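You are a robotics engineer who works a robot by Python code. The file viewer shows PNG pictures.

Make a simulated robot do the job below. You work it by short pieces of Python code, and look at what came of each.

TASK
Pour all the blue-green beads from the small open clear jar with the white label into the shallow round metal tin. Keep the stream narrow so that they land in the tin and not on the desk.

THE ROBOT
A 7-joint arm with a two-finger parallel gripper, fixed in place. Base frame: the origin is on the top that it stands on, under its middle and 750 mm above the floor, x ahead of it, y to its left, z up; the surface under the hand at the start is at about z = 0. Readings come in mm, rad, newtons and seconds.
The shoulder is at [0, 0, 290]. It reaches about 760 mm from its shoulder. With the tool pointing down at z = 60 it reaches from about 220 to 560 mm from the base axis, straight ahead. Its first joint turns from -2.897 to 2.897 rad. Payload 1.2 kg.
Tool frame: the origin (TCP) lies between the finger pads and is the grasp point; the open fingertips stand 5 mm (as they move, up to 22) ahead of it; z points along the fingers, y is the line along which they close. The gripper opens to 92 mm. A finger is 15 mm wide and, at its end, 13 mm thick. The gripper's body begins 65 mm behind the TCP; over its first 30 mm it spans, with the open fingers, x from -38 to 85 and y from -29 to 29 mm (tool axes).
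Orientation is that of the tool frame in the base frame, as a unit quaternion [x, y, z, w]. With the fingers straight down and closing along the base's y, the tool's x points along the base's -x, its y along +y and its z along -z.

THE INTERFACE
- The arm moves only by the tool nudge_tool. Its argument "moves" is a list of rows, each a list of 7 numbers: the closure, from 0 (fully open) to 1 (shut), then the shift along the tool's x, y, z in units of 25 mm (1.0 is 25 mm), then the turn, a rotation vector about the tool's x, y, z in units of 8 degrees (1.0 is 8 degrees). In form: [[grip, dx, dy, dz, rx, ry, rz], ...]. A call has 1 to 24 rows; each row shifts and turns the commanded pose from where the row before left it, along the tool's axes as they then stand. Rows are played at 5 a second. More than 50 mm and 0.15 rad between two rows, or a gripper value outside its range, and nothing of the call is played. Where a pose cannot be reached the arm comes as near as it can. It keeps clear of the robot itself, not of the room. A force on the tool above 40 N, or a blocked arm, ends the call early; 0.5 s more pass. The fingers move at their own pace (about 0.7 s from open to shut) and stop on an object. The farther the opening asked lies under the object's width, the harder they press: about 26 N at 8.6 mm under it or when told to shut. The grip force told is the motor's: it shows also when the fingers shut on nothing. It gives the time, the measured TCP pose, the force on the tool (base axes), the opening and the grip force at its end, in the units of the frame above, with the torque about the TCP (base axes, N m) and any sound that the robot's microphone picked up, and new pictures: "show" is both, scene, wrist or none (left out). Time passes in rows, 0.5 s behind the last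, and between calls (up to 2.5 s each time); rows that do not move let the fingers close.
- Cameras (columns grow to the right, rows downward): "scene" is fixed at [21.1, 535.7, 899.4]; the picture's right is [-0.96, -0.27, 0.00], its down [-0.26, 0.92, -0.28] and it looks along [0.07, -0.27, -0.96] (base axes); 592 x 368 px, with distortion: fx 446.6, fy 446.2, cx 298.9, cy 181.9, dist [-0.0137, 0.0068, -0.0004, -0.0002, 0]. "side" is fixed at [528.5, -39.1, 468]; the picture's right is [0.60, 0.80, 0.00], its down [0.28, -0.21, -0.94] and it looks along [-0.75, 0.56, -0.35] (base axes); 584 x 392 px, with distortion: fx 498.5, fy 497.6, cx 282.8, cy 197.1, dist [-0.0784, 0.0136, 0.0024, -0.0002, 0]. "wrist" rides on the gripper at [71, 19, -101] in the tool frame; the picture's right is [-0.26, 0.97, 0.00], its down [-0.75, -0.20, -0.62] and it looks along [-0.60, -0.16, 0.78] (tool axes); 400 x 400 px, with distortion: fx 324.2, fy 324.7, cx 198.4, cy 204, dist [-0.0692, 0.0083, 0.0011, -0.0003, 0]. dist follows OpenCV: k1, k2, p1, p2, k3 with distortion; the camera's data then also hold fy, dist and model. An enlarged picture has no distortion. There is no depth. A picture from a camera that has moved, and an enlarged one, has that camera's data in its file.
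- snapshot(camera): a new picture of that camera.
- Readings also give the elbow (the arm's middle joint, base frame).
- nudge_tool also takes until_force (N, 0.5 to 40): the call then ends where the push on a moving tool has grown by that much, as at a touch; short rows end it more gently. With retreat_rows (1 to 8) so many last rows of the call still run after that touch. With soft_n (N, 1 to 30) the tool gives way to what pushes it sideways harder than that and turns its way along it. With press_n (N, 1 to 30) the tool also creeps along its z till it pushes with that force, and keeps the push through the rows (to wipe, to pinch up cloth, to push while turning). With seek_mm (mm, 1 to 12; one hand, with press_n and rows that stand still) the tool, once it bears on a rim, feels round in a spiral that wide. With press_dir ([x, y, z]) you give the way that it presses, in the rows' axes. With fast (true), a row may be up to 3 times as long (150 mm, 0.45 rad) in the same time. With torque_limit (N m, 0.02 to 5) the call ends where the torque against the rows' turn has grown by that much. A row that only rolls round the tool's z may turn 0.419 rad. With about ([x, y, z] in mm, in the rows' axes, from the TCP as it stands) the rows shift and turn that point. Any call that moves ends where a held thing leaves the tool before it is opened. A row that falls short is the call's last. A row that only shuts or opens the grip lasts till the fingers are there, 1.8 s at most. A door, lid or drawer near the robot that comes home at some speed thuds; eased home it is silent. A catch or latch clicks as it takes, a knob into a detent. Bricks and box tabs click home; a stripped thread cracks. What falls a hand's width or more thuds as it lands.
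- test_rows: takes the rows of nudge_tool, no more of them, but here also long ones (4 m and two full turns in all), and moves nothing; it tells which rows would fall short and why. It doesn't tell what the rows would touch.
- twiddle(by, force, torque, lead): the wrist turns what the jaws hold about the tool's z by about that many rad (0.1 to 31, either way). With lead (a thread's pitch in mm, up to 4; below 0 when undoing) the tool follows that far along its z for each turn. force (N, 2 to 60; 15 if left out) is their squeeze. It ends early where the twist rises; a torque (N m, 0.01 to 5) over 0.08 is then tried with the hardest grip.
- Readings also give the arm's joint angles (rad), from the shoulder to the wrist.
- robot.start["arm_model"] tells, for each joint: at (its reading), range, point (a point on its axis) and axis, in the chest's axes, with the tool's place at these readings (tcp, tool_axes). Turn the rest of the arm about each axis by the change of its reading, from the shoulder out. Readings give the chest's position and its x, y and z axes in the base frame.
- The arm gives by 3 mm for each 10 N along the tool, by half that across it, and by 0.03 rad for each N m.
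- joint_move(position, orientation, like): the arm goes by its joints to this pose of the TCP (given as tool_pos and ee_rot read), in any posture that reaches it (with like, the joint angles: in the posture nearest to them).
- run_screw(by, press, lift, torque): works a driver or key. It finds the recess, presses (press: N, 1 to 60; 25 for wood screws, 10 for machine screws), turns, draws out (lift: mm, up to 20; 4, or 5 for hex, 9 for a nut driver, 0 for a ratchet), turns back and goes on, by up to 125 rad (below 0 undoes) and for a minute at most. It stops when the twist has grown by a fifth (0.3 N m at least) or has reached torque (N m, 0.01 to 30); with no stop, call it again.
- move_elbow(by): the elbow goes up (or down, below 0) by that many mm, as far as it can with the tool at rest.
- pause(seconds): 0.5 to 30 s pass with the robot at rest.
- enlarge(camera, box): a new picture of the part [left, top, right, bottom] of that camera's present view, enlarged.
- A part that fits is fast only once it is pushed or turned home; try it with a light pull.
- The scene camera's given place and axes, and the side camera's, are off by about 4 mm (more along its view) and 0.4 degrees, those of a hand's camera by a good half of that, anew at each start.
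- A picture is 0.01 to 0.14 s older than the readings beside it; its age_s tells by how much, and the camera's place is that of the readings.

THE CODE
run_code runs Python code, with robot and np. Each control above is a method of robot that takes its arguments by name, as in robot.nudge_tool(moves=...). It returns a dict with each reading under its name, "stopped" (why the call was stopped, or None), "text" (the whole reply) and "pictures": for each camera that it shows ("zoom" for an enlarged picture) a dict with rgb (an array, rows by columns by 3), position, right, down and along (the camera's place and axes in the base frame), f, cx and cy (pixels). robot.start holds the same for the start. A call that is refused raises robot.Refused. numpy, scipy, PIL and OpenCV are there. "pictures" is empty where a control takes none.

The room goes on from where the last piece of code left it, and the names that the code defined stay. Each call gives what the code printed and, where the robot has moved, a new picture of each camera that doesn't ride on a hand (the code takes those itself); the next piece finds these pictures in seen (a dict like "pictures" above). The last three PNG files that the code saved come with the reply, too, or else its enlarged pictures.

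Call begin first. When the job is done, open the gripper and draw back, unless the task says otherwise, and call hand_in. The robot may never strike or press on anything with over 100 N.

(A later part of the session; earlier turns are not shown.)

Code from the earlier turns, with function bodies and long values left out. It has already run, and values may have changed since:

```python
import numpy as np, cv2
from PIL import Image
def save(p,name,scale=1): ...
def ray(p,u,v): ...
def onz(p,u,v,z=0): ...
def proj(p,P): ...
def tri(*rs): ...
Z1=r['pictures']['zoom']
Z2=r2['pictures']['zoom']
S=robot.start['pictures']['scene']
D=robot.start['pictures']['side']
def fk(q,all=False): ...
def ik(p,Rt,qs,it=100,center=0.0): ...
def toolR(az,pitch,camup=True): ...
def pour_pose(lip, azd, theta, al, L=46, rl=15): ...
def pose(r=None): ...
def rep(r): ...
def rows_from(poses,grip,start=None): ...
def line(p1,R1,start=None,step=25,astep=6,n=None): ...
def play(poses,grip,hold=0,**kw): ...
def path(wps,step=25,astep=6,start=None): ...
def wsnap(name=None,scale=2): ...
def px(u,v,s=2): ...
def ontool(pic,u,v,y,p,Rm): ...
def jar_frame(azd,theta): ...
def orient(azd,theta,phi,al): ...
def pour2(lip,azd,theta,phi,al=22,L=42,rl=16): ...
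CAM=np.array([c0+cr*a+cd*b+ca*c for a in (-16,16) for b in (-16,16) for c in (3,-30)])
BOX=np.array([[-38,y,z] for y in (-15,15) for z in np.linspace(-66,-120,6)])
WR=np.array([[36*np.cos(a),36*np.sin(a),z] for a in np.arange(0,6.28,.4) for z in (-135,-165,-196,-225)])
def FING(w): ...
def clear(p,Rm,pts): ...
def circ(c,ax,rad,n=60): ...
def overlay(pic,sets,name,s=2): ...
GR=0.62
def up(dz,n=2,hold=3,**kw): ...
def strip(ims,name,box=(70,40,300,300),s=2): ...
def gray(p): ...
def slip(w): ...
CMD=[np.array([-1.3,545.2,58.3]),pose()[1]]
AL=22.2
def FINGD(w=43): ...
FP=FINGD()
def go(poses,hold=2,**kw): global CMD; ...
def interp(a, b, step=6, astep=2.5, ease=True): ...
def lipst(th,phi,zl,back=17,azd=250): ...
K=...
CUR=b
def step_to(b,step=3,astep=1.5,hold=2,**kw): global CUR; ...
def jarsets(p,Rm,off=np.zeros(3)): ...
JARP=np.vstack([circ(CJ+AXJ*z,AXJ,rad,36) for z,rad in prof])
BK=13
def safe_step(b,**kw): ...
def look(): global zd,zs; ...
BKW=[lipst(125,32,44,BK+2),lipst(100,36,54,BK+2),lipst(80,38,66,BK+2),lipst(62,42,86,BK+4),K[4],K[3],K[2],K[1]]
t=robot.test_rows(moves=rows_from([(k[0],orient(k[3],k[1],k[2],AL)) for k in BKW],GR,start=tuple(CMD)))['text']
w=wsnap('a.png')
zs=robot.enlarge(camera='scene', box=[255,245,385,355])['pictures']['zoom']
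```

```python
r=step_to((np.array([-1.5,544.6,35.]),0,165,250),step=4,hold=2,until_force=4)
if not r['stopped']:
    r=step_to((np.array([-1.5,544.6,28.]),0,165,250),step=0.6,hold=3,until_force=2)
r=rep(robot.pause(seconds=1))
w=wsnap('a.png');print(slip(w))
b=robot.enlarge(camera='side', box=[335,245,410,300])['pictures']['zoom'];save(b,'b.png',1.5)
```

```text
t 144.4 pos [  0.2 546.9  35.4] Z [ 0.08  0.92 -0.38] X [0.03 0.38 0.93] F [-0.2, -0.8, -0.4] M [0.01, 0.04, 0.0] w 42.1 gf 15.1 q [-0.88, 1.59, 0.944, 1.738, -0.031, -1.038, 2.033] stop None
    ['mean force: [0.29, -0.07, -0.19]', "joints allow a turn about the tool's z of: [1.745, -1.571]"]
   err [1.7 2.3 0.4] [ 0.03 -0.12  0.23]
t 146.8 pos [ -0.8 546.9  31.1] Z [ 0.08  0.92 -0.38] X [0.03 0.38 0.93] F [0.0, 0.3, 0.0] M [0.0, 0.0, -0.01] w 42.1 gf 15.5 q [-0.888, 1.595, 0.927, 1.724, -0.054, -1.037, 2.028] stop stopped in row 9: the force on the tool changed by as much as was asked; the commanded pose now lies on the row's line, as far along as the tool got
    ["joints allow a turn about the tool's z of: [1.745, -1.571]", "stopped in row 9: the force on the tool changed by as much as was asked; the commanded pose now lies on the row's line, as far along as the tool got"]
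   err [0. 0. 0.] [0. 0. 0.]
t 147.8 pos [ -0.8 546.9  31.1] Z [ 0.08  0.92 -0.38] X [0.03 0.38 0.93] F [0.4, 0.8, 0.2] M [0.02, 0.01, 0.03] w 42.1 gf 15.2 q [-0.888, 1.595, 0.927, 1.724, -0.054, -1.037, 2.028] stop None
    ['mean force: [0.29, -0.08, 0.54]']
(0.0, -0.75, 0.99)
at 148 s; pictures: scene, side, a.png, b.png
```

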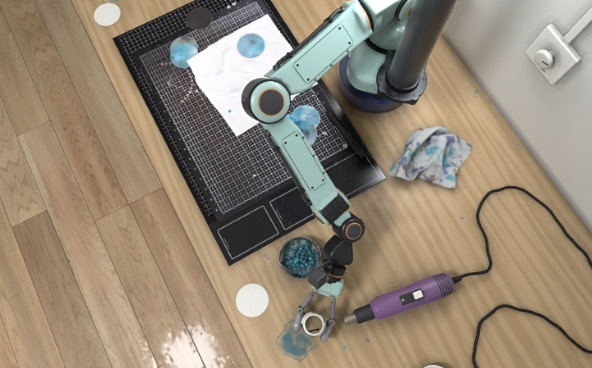

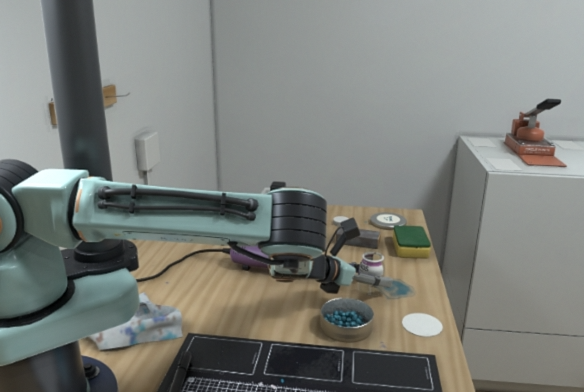

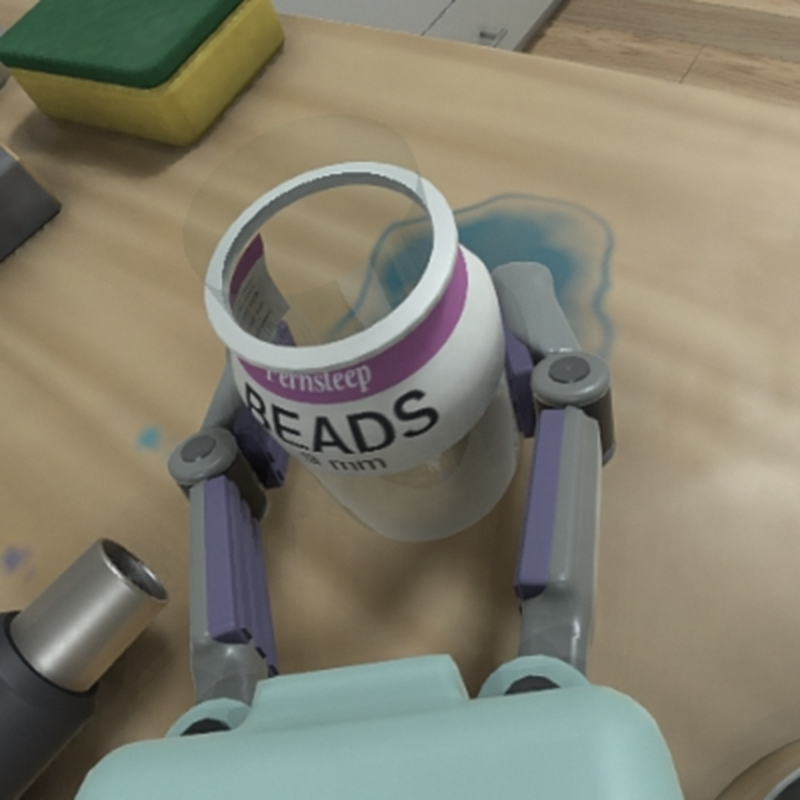

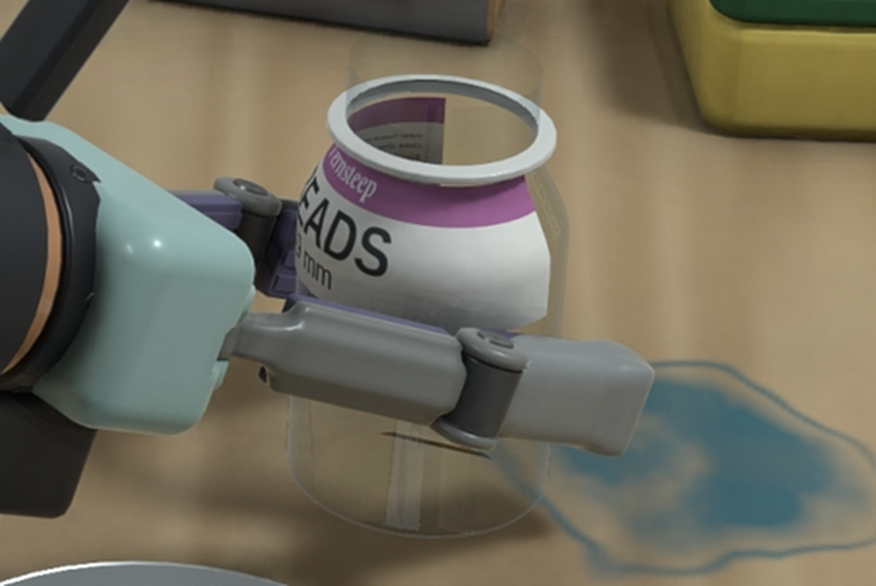

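```python
r=rep(robot.nudge_tool(moves=[[g,0,0,0,0,0,0] for g in (0.56,0.52,0.47,0.41,0.35,0.35,0.35)]))
GR=0.35
p,Rm=pose();CMD=[p,Rm]
w=wsnap('a.png')
if r['width']>55:
    p1=p+[0,0,14]-Rm[:,2]*8;p2=p+[0,0,30]-Rm[:,2]*55;p3=p2+[10,0,80]
    r=go(path([(p1,Rm),(p2,Rm)],step=4,start=(p,Rm)),hold=0,until_force=4)
    if not r['stopped']:
        r=go(path([(p3,toolR(92,32))],step=10,astep=2,start=tuple(CMD)),hold=1)
```

```text
t 149.9 pos [ -0.9 546.8  30.9] Z [ 0.08  0.92 -0.38] X [0.03 0.38 0.93] F [-0.3, 0.6, 0.5] M [-0.01, 0.02, -0.01] w 60.0 gf 0.0 q [-0.888, 1.597, 0.927, 1.724, -0.054, -1.037, 2.028] stop None
    ['mean force: [0.0, -0.15, 0.11]', "joints allow a turn about the tool's z of: [1.745, -1.571]"]
t 154.3 pos [ -4.2 495.2  81.6] Z [ 0.08  0.92 -0.38] X [0.03 0.38 0.93] F [-0.2, 0.9, 0.0] M [0.0, 0.03, 0.01] w 60.0 gf 0.2 q [-0.724, 1.56, 1.1, 2.051, 0.145, -1.204, 2.046] stop None
    ["joints allow a turn about the tool's z of: [1.92, -2.094]"]
   err [ 0.98 -0.84 -0.05] [-0.05 -0.04  0.07]
t 156.6 pos [  4.5 495.2 162.7] Z [-0.03  0.85 -0.53] X [-0.01  0.53  0.85] F [-0.5, 0.3, -0.2] M [-0.02, 0.05, 0.02] w 60.0 gf 0.1 q [-0.621, 1.573, 1.658, 2.068, 1.03, -0.815, 2.395] stop None
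    ["joints allow a turn about the tool's z of: [0.698, -5.934]"]
   err [-0.32 -0.84  1.05] [-0.09  0.07 -0.29]
at 157 s; pictures: scene, side, a.png
```

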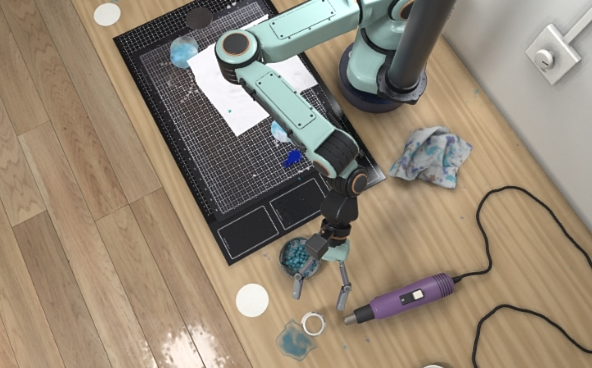

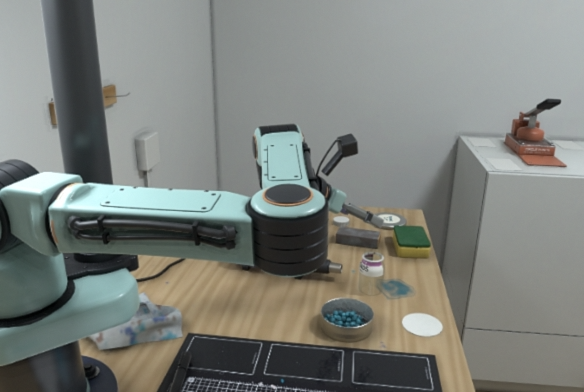

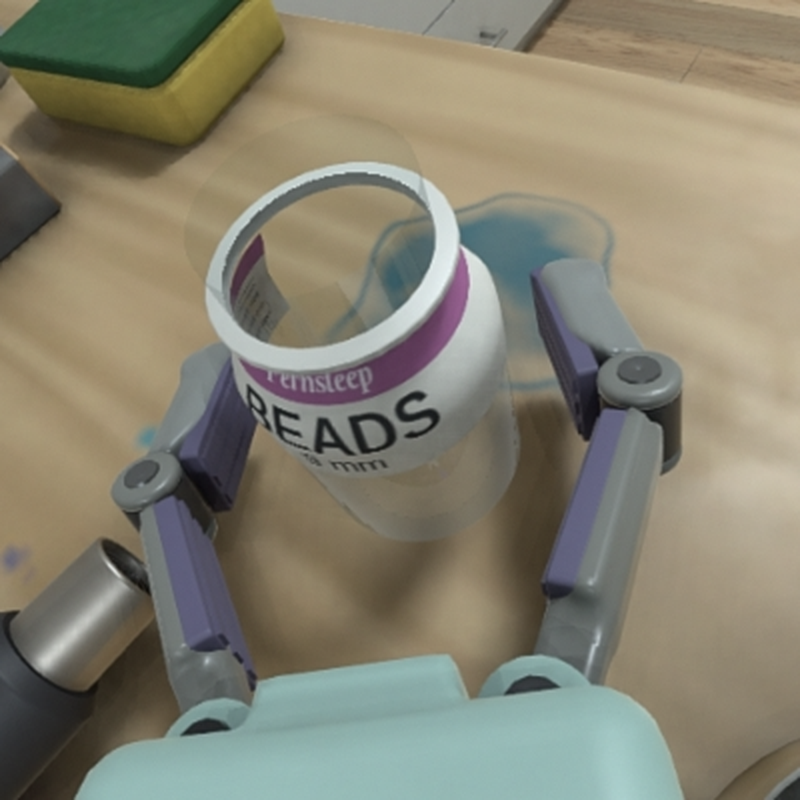

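```python
GR=0.0
wps=[(np.array([60,470,220.]),toolR(110,52)),(np.array([120,390,310.]),toolR(140,72)),(np.array([165,290,400.]),toolR(180,90))]
t=robot.test_rows(moves=rows_from(wps,0,start=tuple(CMD)))['text'];print(t)
if t.startswith('every'):
    r=go(path(wps[:1],step=15,astep=4,start=tuple(CMD)),hold=1)
    WF=wsnap('a.png')
    r=go(path(wps[1:],step=18,astep=4,start=tuple(CMD)),hold=2)
a=robot.enlarge(camera='scene', box=[250,220,370,368])['pictures']['zoom']
Image.fromarray(np.hstack([Z1['rgb'],a['rgb']])).save('b.png')
b=robot.enlarge(camera='side', box=[300,230,450,350])['pictures']['zoom']
Image.fromarray(np.hstack([Z2['rgb'],b['rgb']])).save('c.png')
```

```text
every row is in reach
t 158.5 pos [ 60.5 469.4 220.3] Z [-0.21  0.58 -0.79] X [-0.27  0.74  0.61] F [-0.3, 0.3, 0.5] M [0.02, 0.02, -0.01] w 92.2 gf 0.0 q [-0.476, 1.365, 1.873, 1.799, 1.201, 0.005, 2.009] stop None
    ["joints allow a turn about the tool's z of: [1.047, -5.411]"]
   err [ 0.5 -0.6  0.3] [-0.04 -0.    0.24]
t 162.9 pos [164.7 287.7 400.1] Z [-0.  0. -1.] X [-1. -0.  0.] F [0.0, 0.3, 0.4] M [0.01, 0.01, -0.01] w 92.2 gf 0.0 q [-1.058, 0.173, 0.147, 1.412, 0.925, 1.543, 0.274] stop None
    ['mean force: [0.09, -0.19, 0.85]', "joints allow a turn about the tool's z of: [1.571, -5.411]"]
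   err [-0.3 -2.3  0.1] [0.23 0.11 0.23]
at 163 s; pictures: scene, side, a.png, b.png, c.png
```

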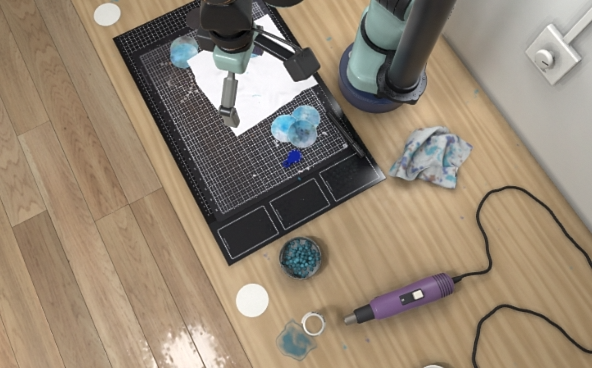

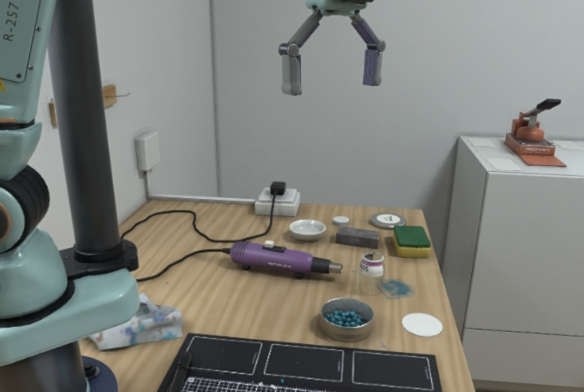

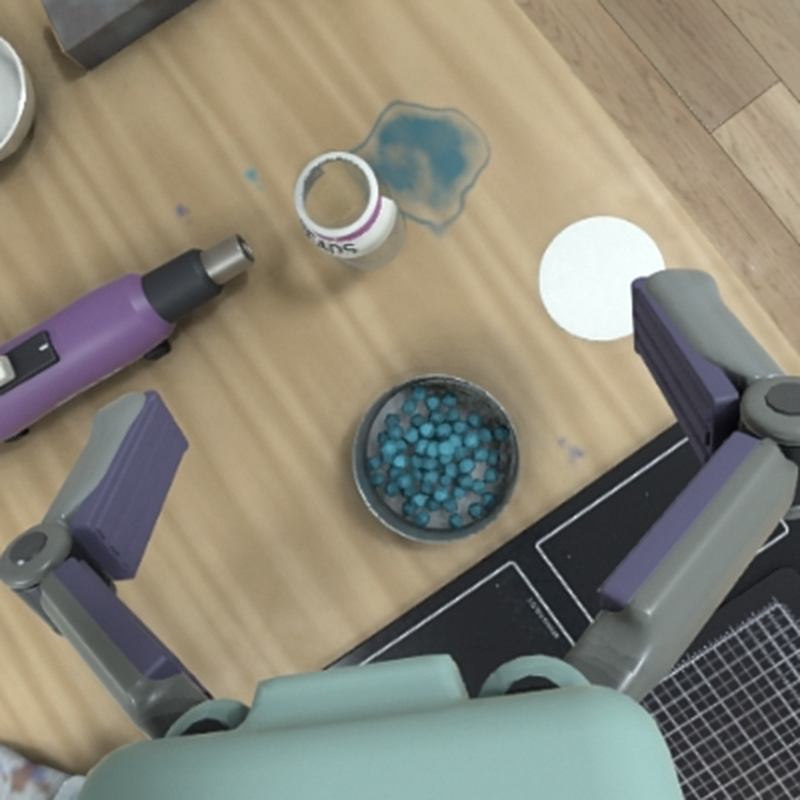

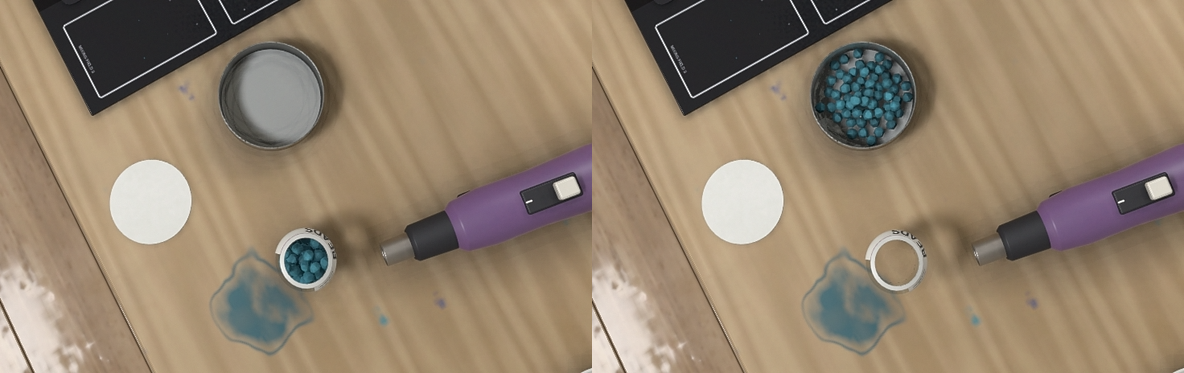

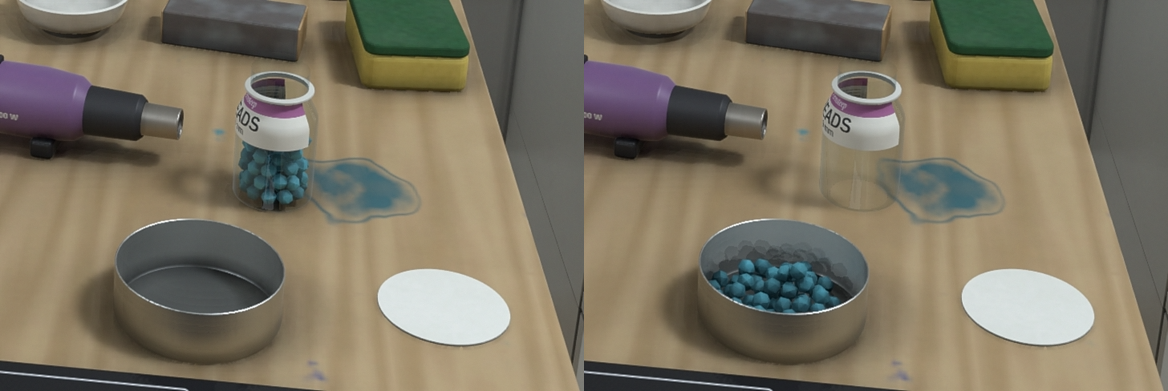

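```python
out=[]
for cam,ref in (('scene',S),('side',D)):
    n=robot.snapshot(camera=cam)['pictures'][cam]['rgb'].astype(float);o=ref['rgb'].astype(float)
    n*=np.median(o/np.maximum(n,1),axis=(0,1))
    dd=cv2.GaussianBlur(np.abs(n-o).max(2),(0,0),0.8)
    k,lab,st,c=cv2.connectedComponentsWithStats((dd>28).astype(np.uint8))
    print(cam,[(tuple(c[i].round().astype(int).tolist()),int(st[i,4])) for i in range(1,k) if st[i,4]>=4])
    out.append(np.clip(dd*4,0,255).astype(np.uint8)[:368])
Image.fromarray(np.hstack(out)).save('a.png')
```

```text
scene [((202, 4), 32), ((227, 1), 18), ((253, 4), 51), ((284, 3), 230), ((208, 3), 5), ((247, 59), 1711), ((196, 30), 4), ((203, 36), 52), ((297, 45), 5), ((306, 47), 38), ((318, 68), 15), ((303, 78), 74), ((223, 121), 4), ((301, 258), 1109), ((317, 322), 529)]
side [((18, 2), 5), ((50, 8), 102), ((322, 27), 1070), ((367, 18), 423), ((330, 4), 31), ((353, 6), 9), ((32, 98), 1206), ((18, 25), 13), ((14, 31), 6), ((8, 38), 5), ((13, 42), 6), ((293, 44), 5), ((383, 48), 18), ((12, 63), 53), ((24, 71), 91), ((301, 70), 4), ((3, 73), 24), ((19, 76), 28), ((381, 75), 5), ((1, 85), 48), ((290, 80), 4), ((371, 83), 98), ((301, 86), 4), ((292, 92), 104), ((6, 107), 74), ((16, 208), 150), ((6, 216), 4), ((365, 258), 6), ((373, 258), 5), ((382, 269), 29), ((366, 268), 10), ((367, 287), 519), ((345, 318), 404)]
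at 163 s; pictures: a.png
```

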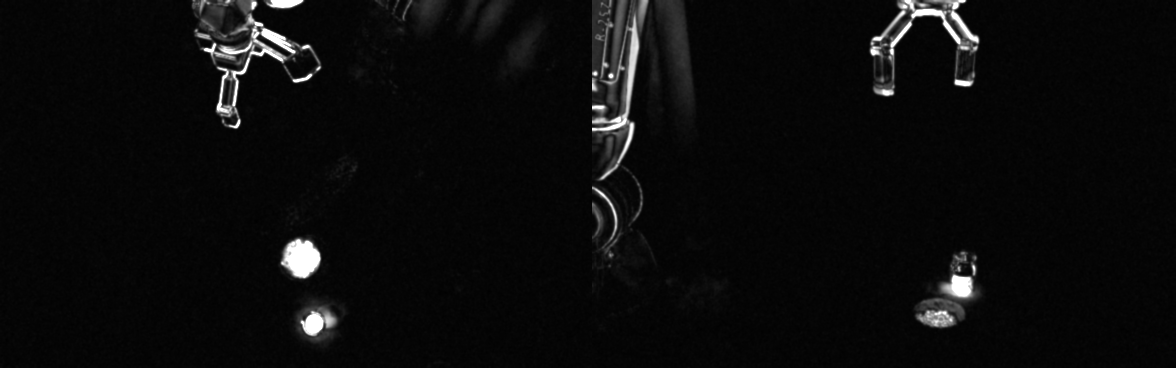

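Request:
hand_in()

```text
Handed in.
```

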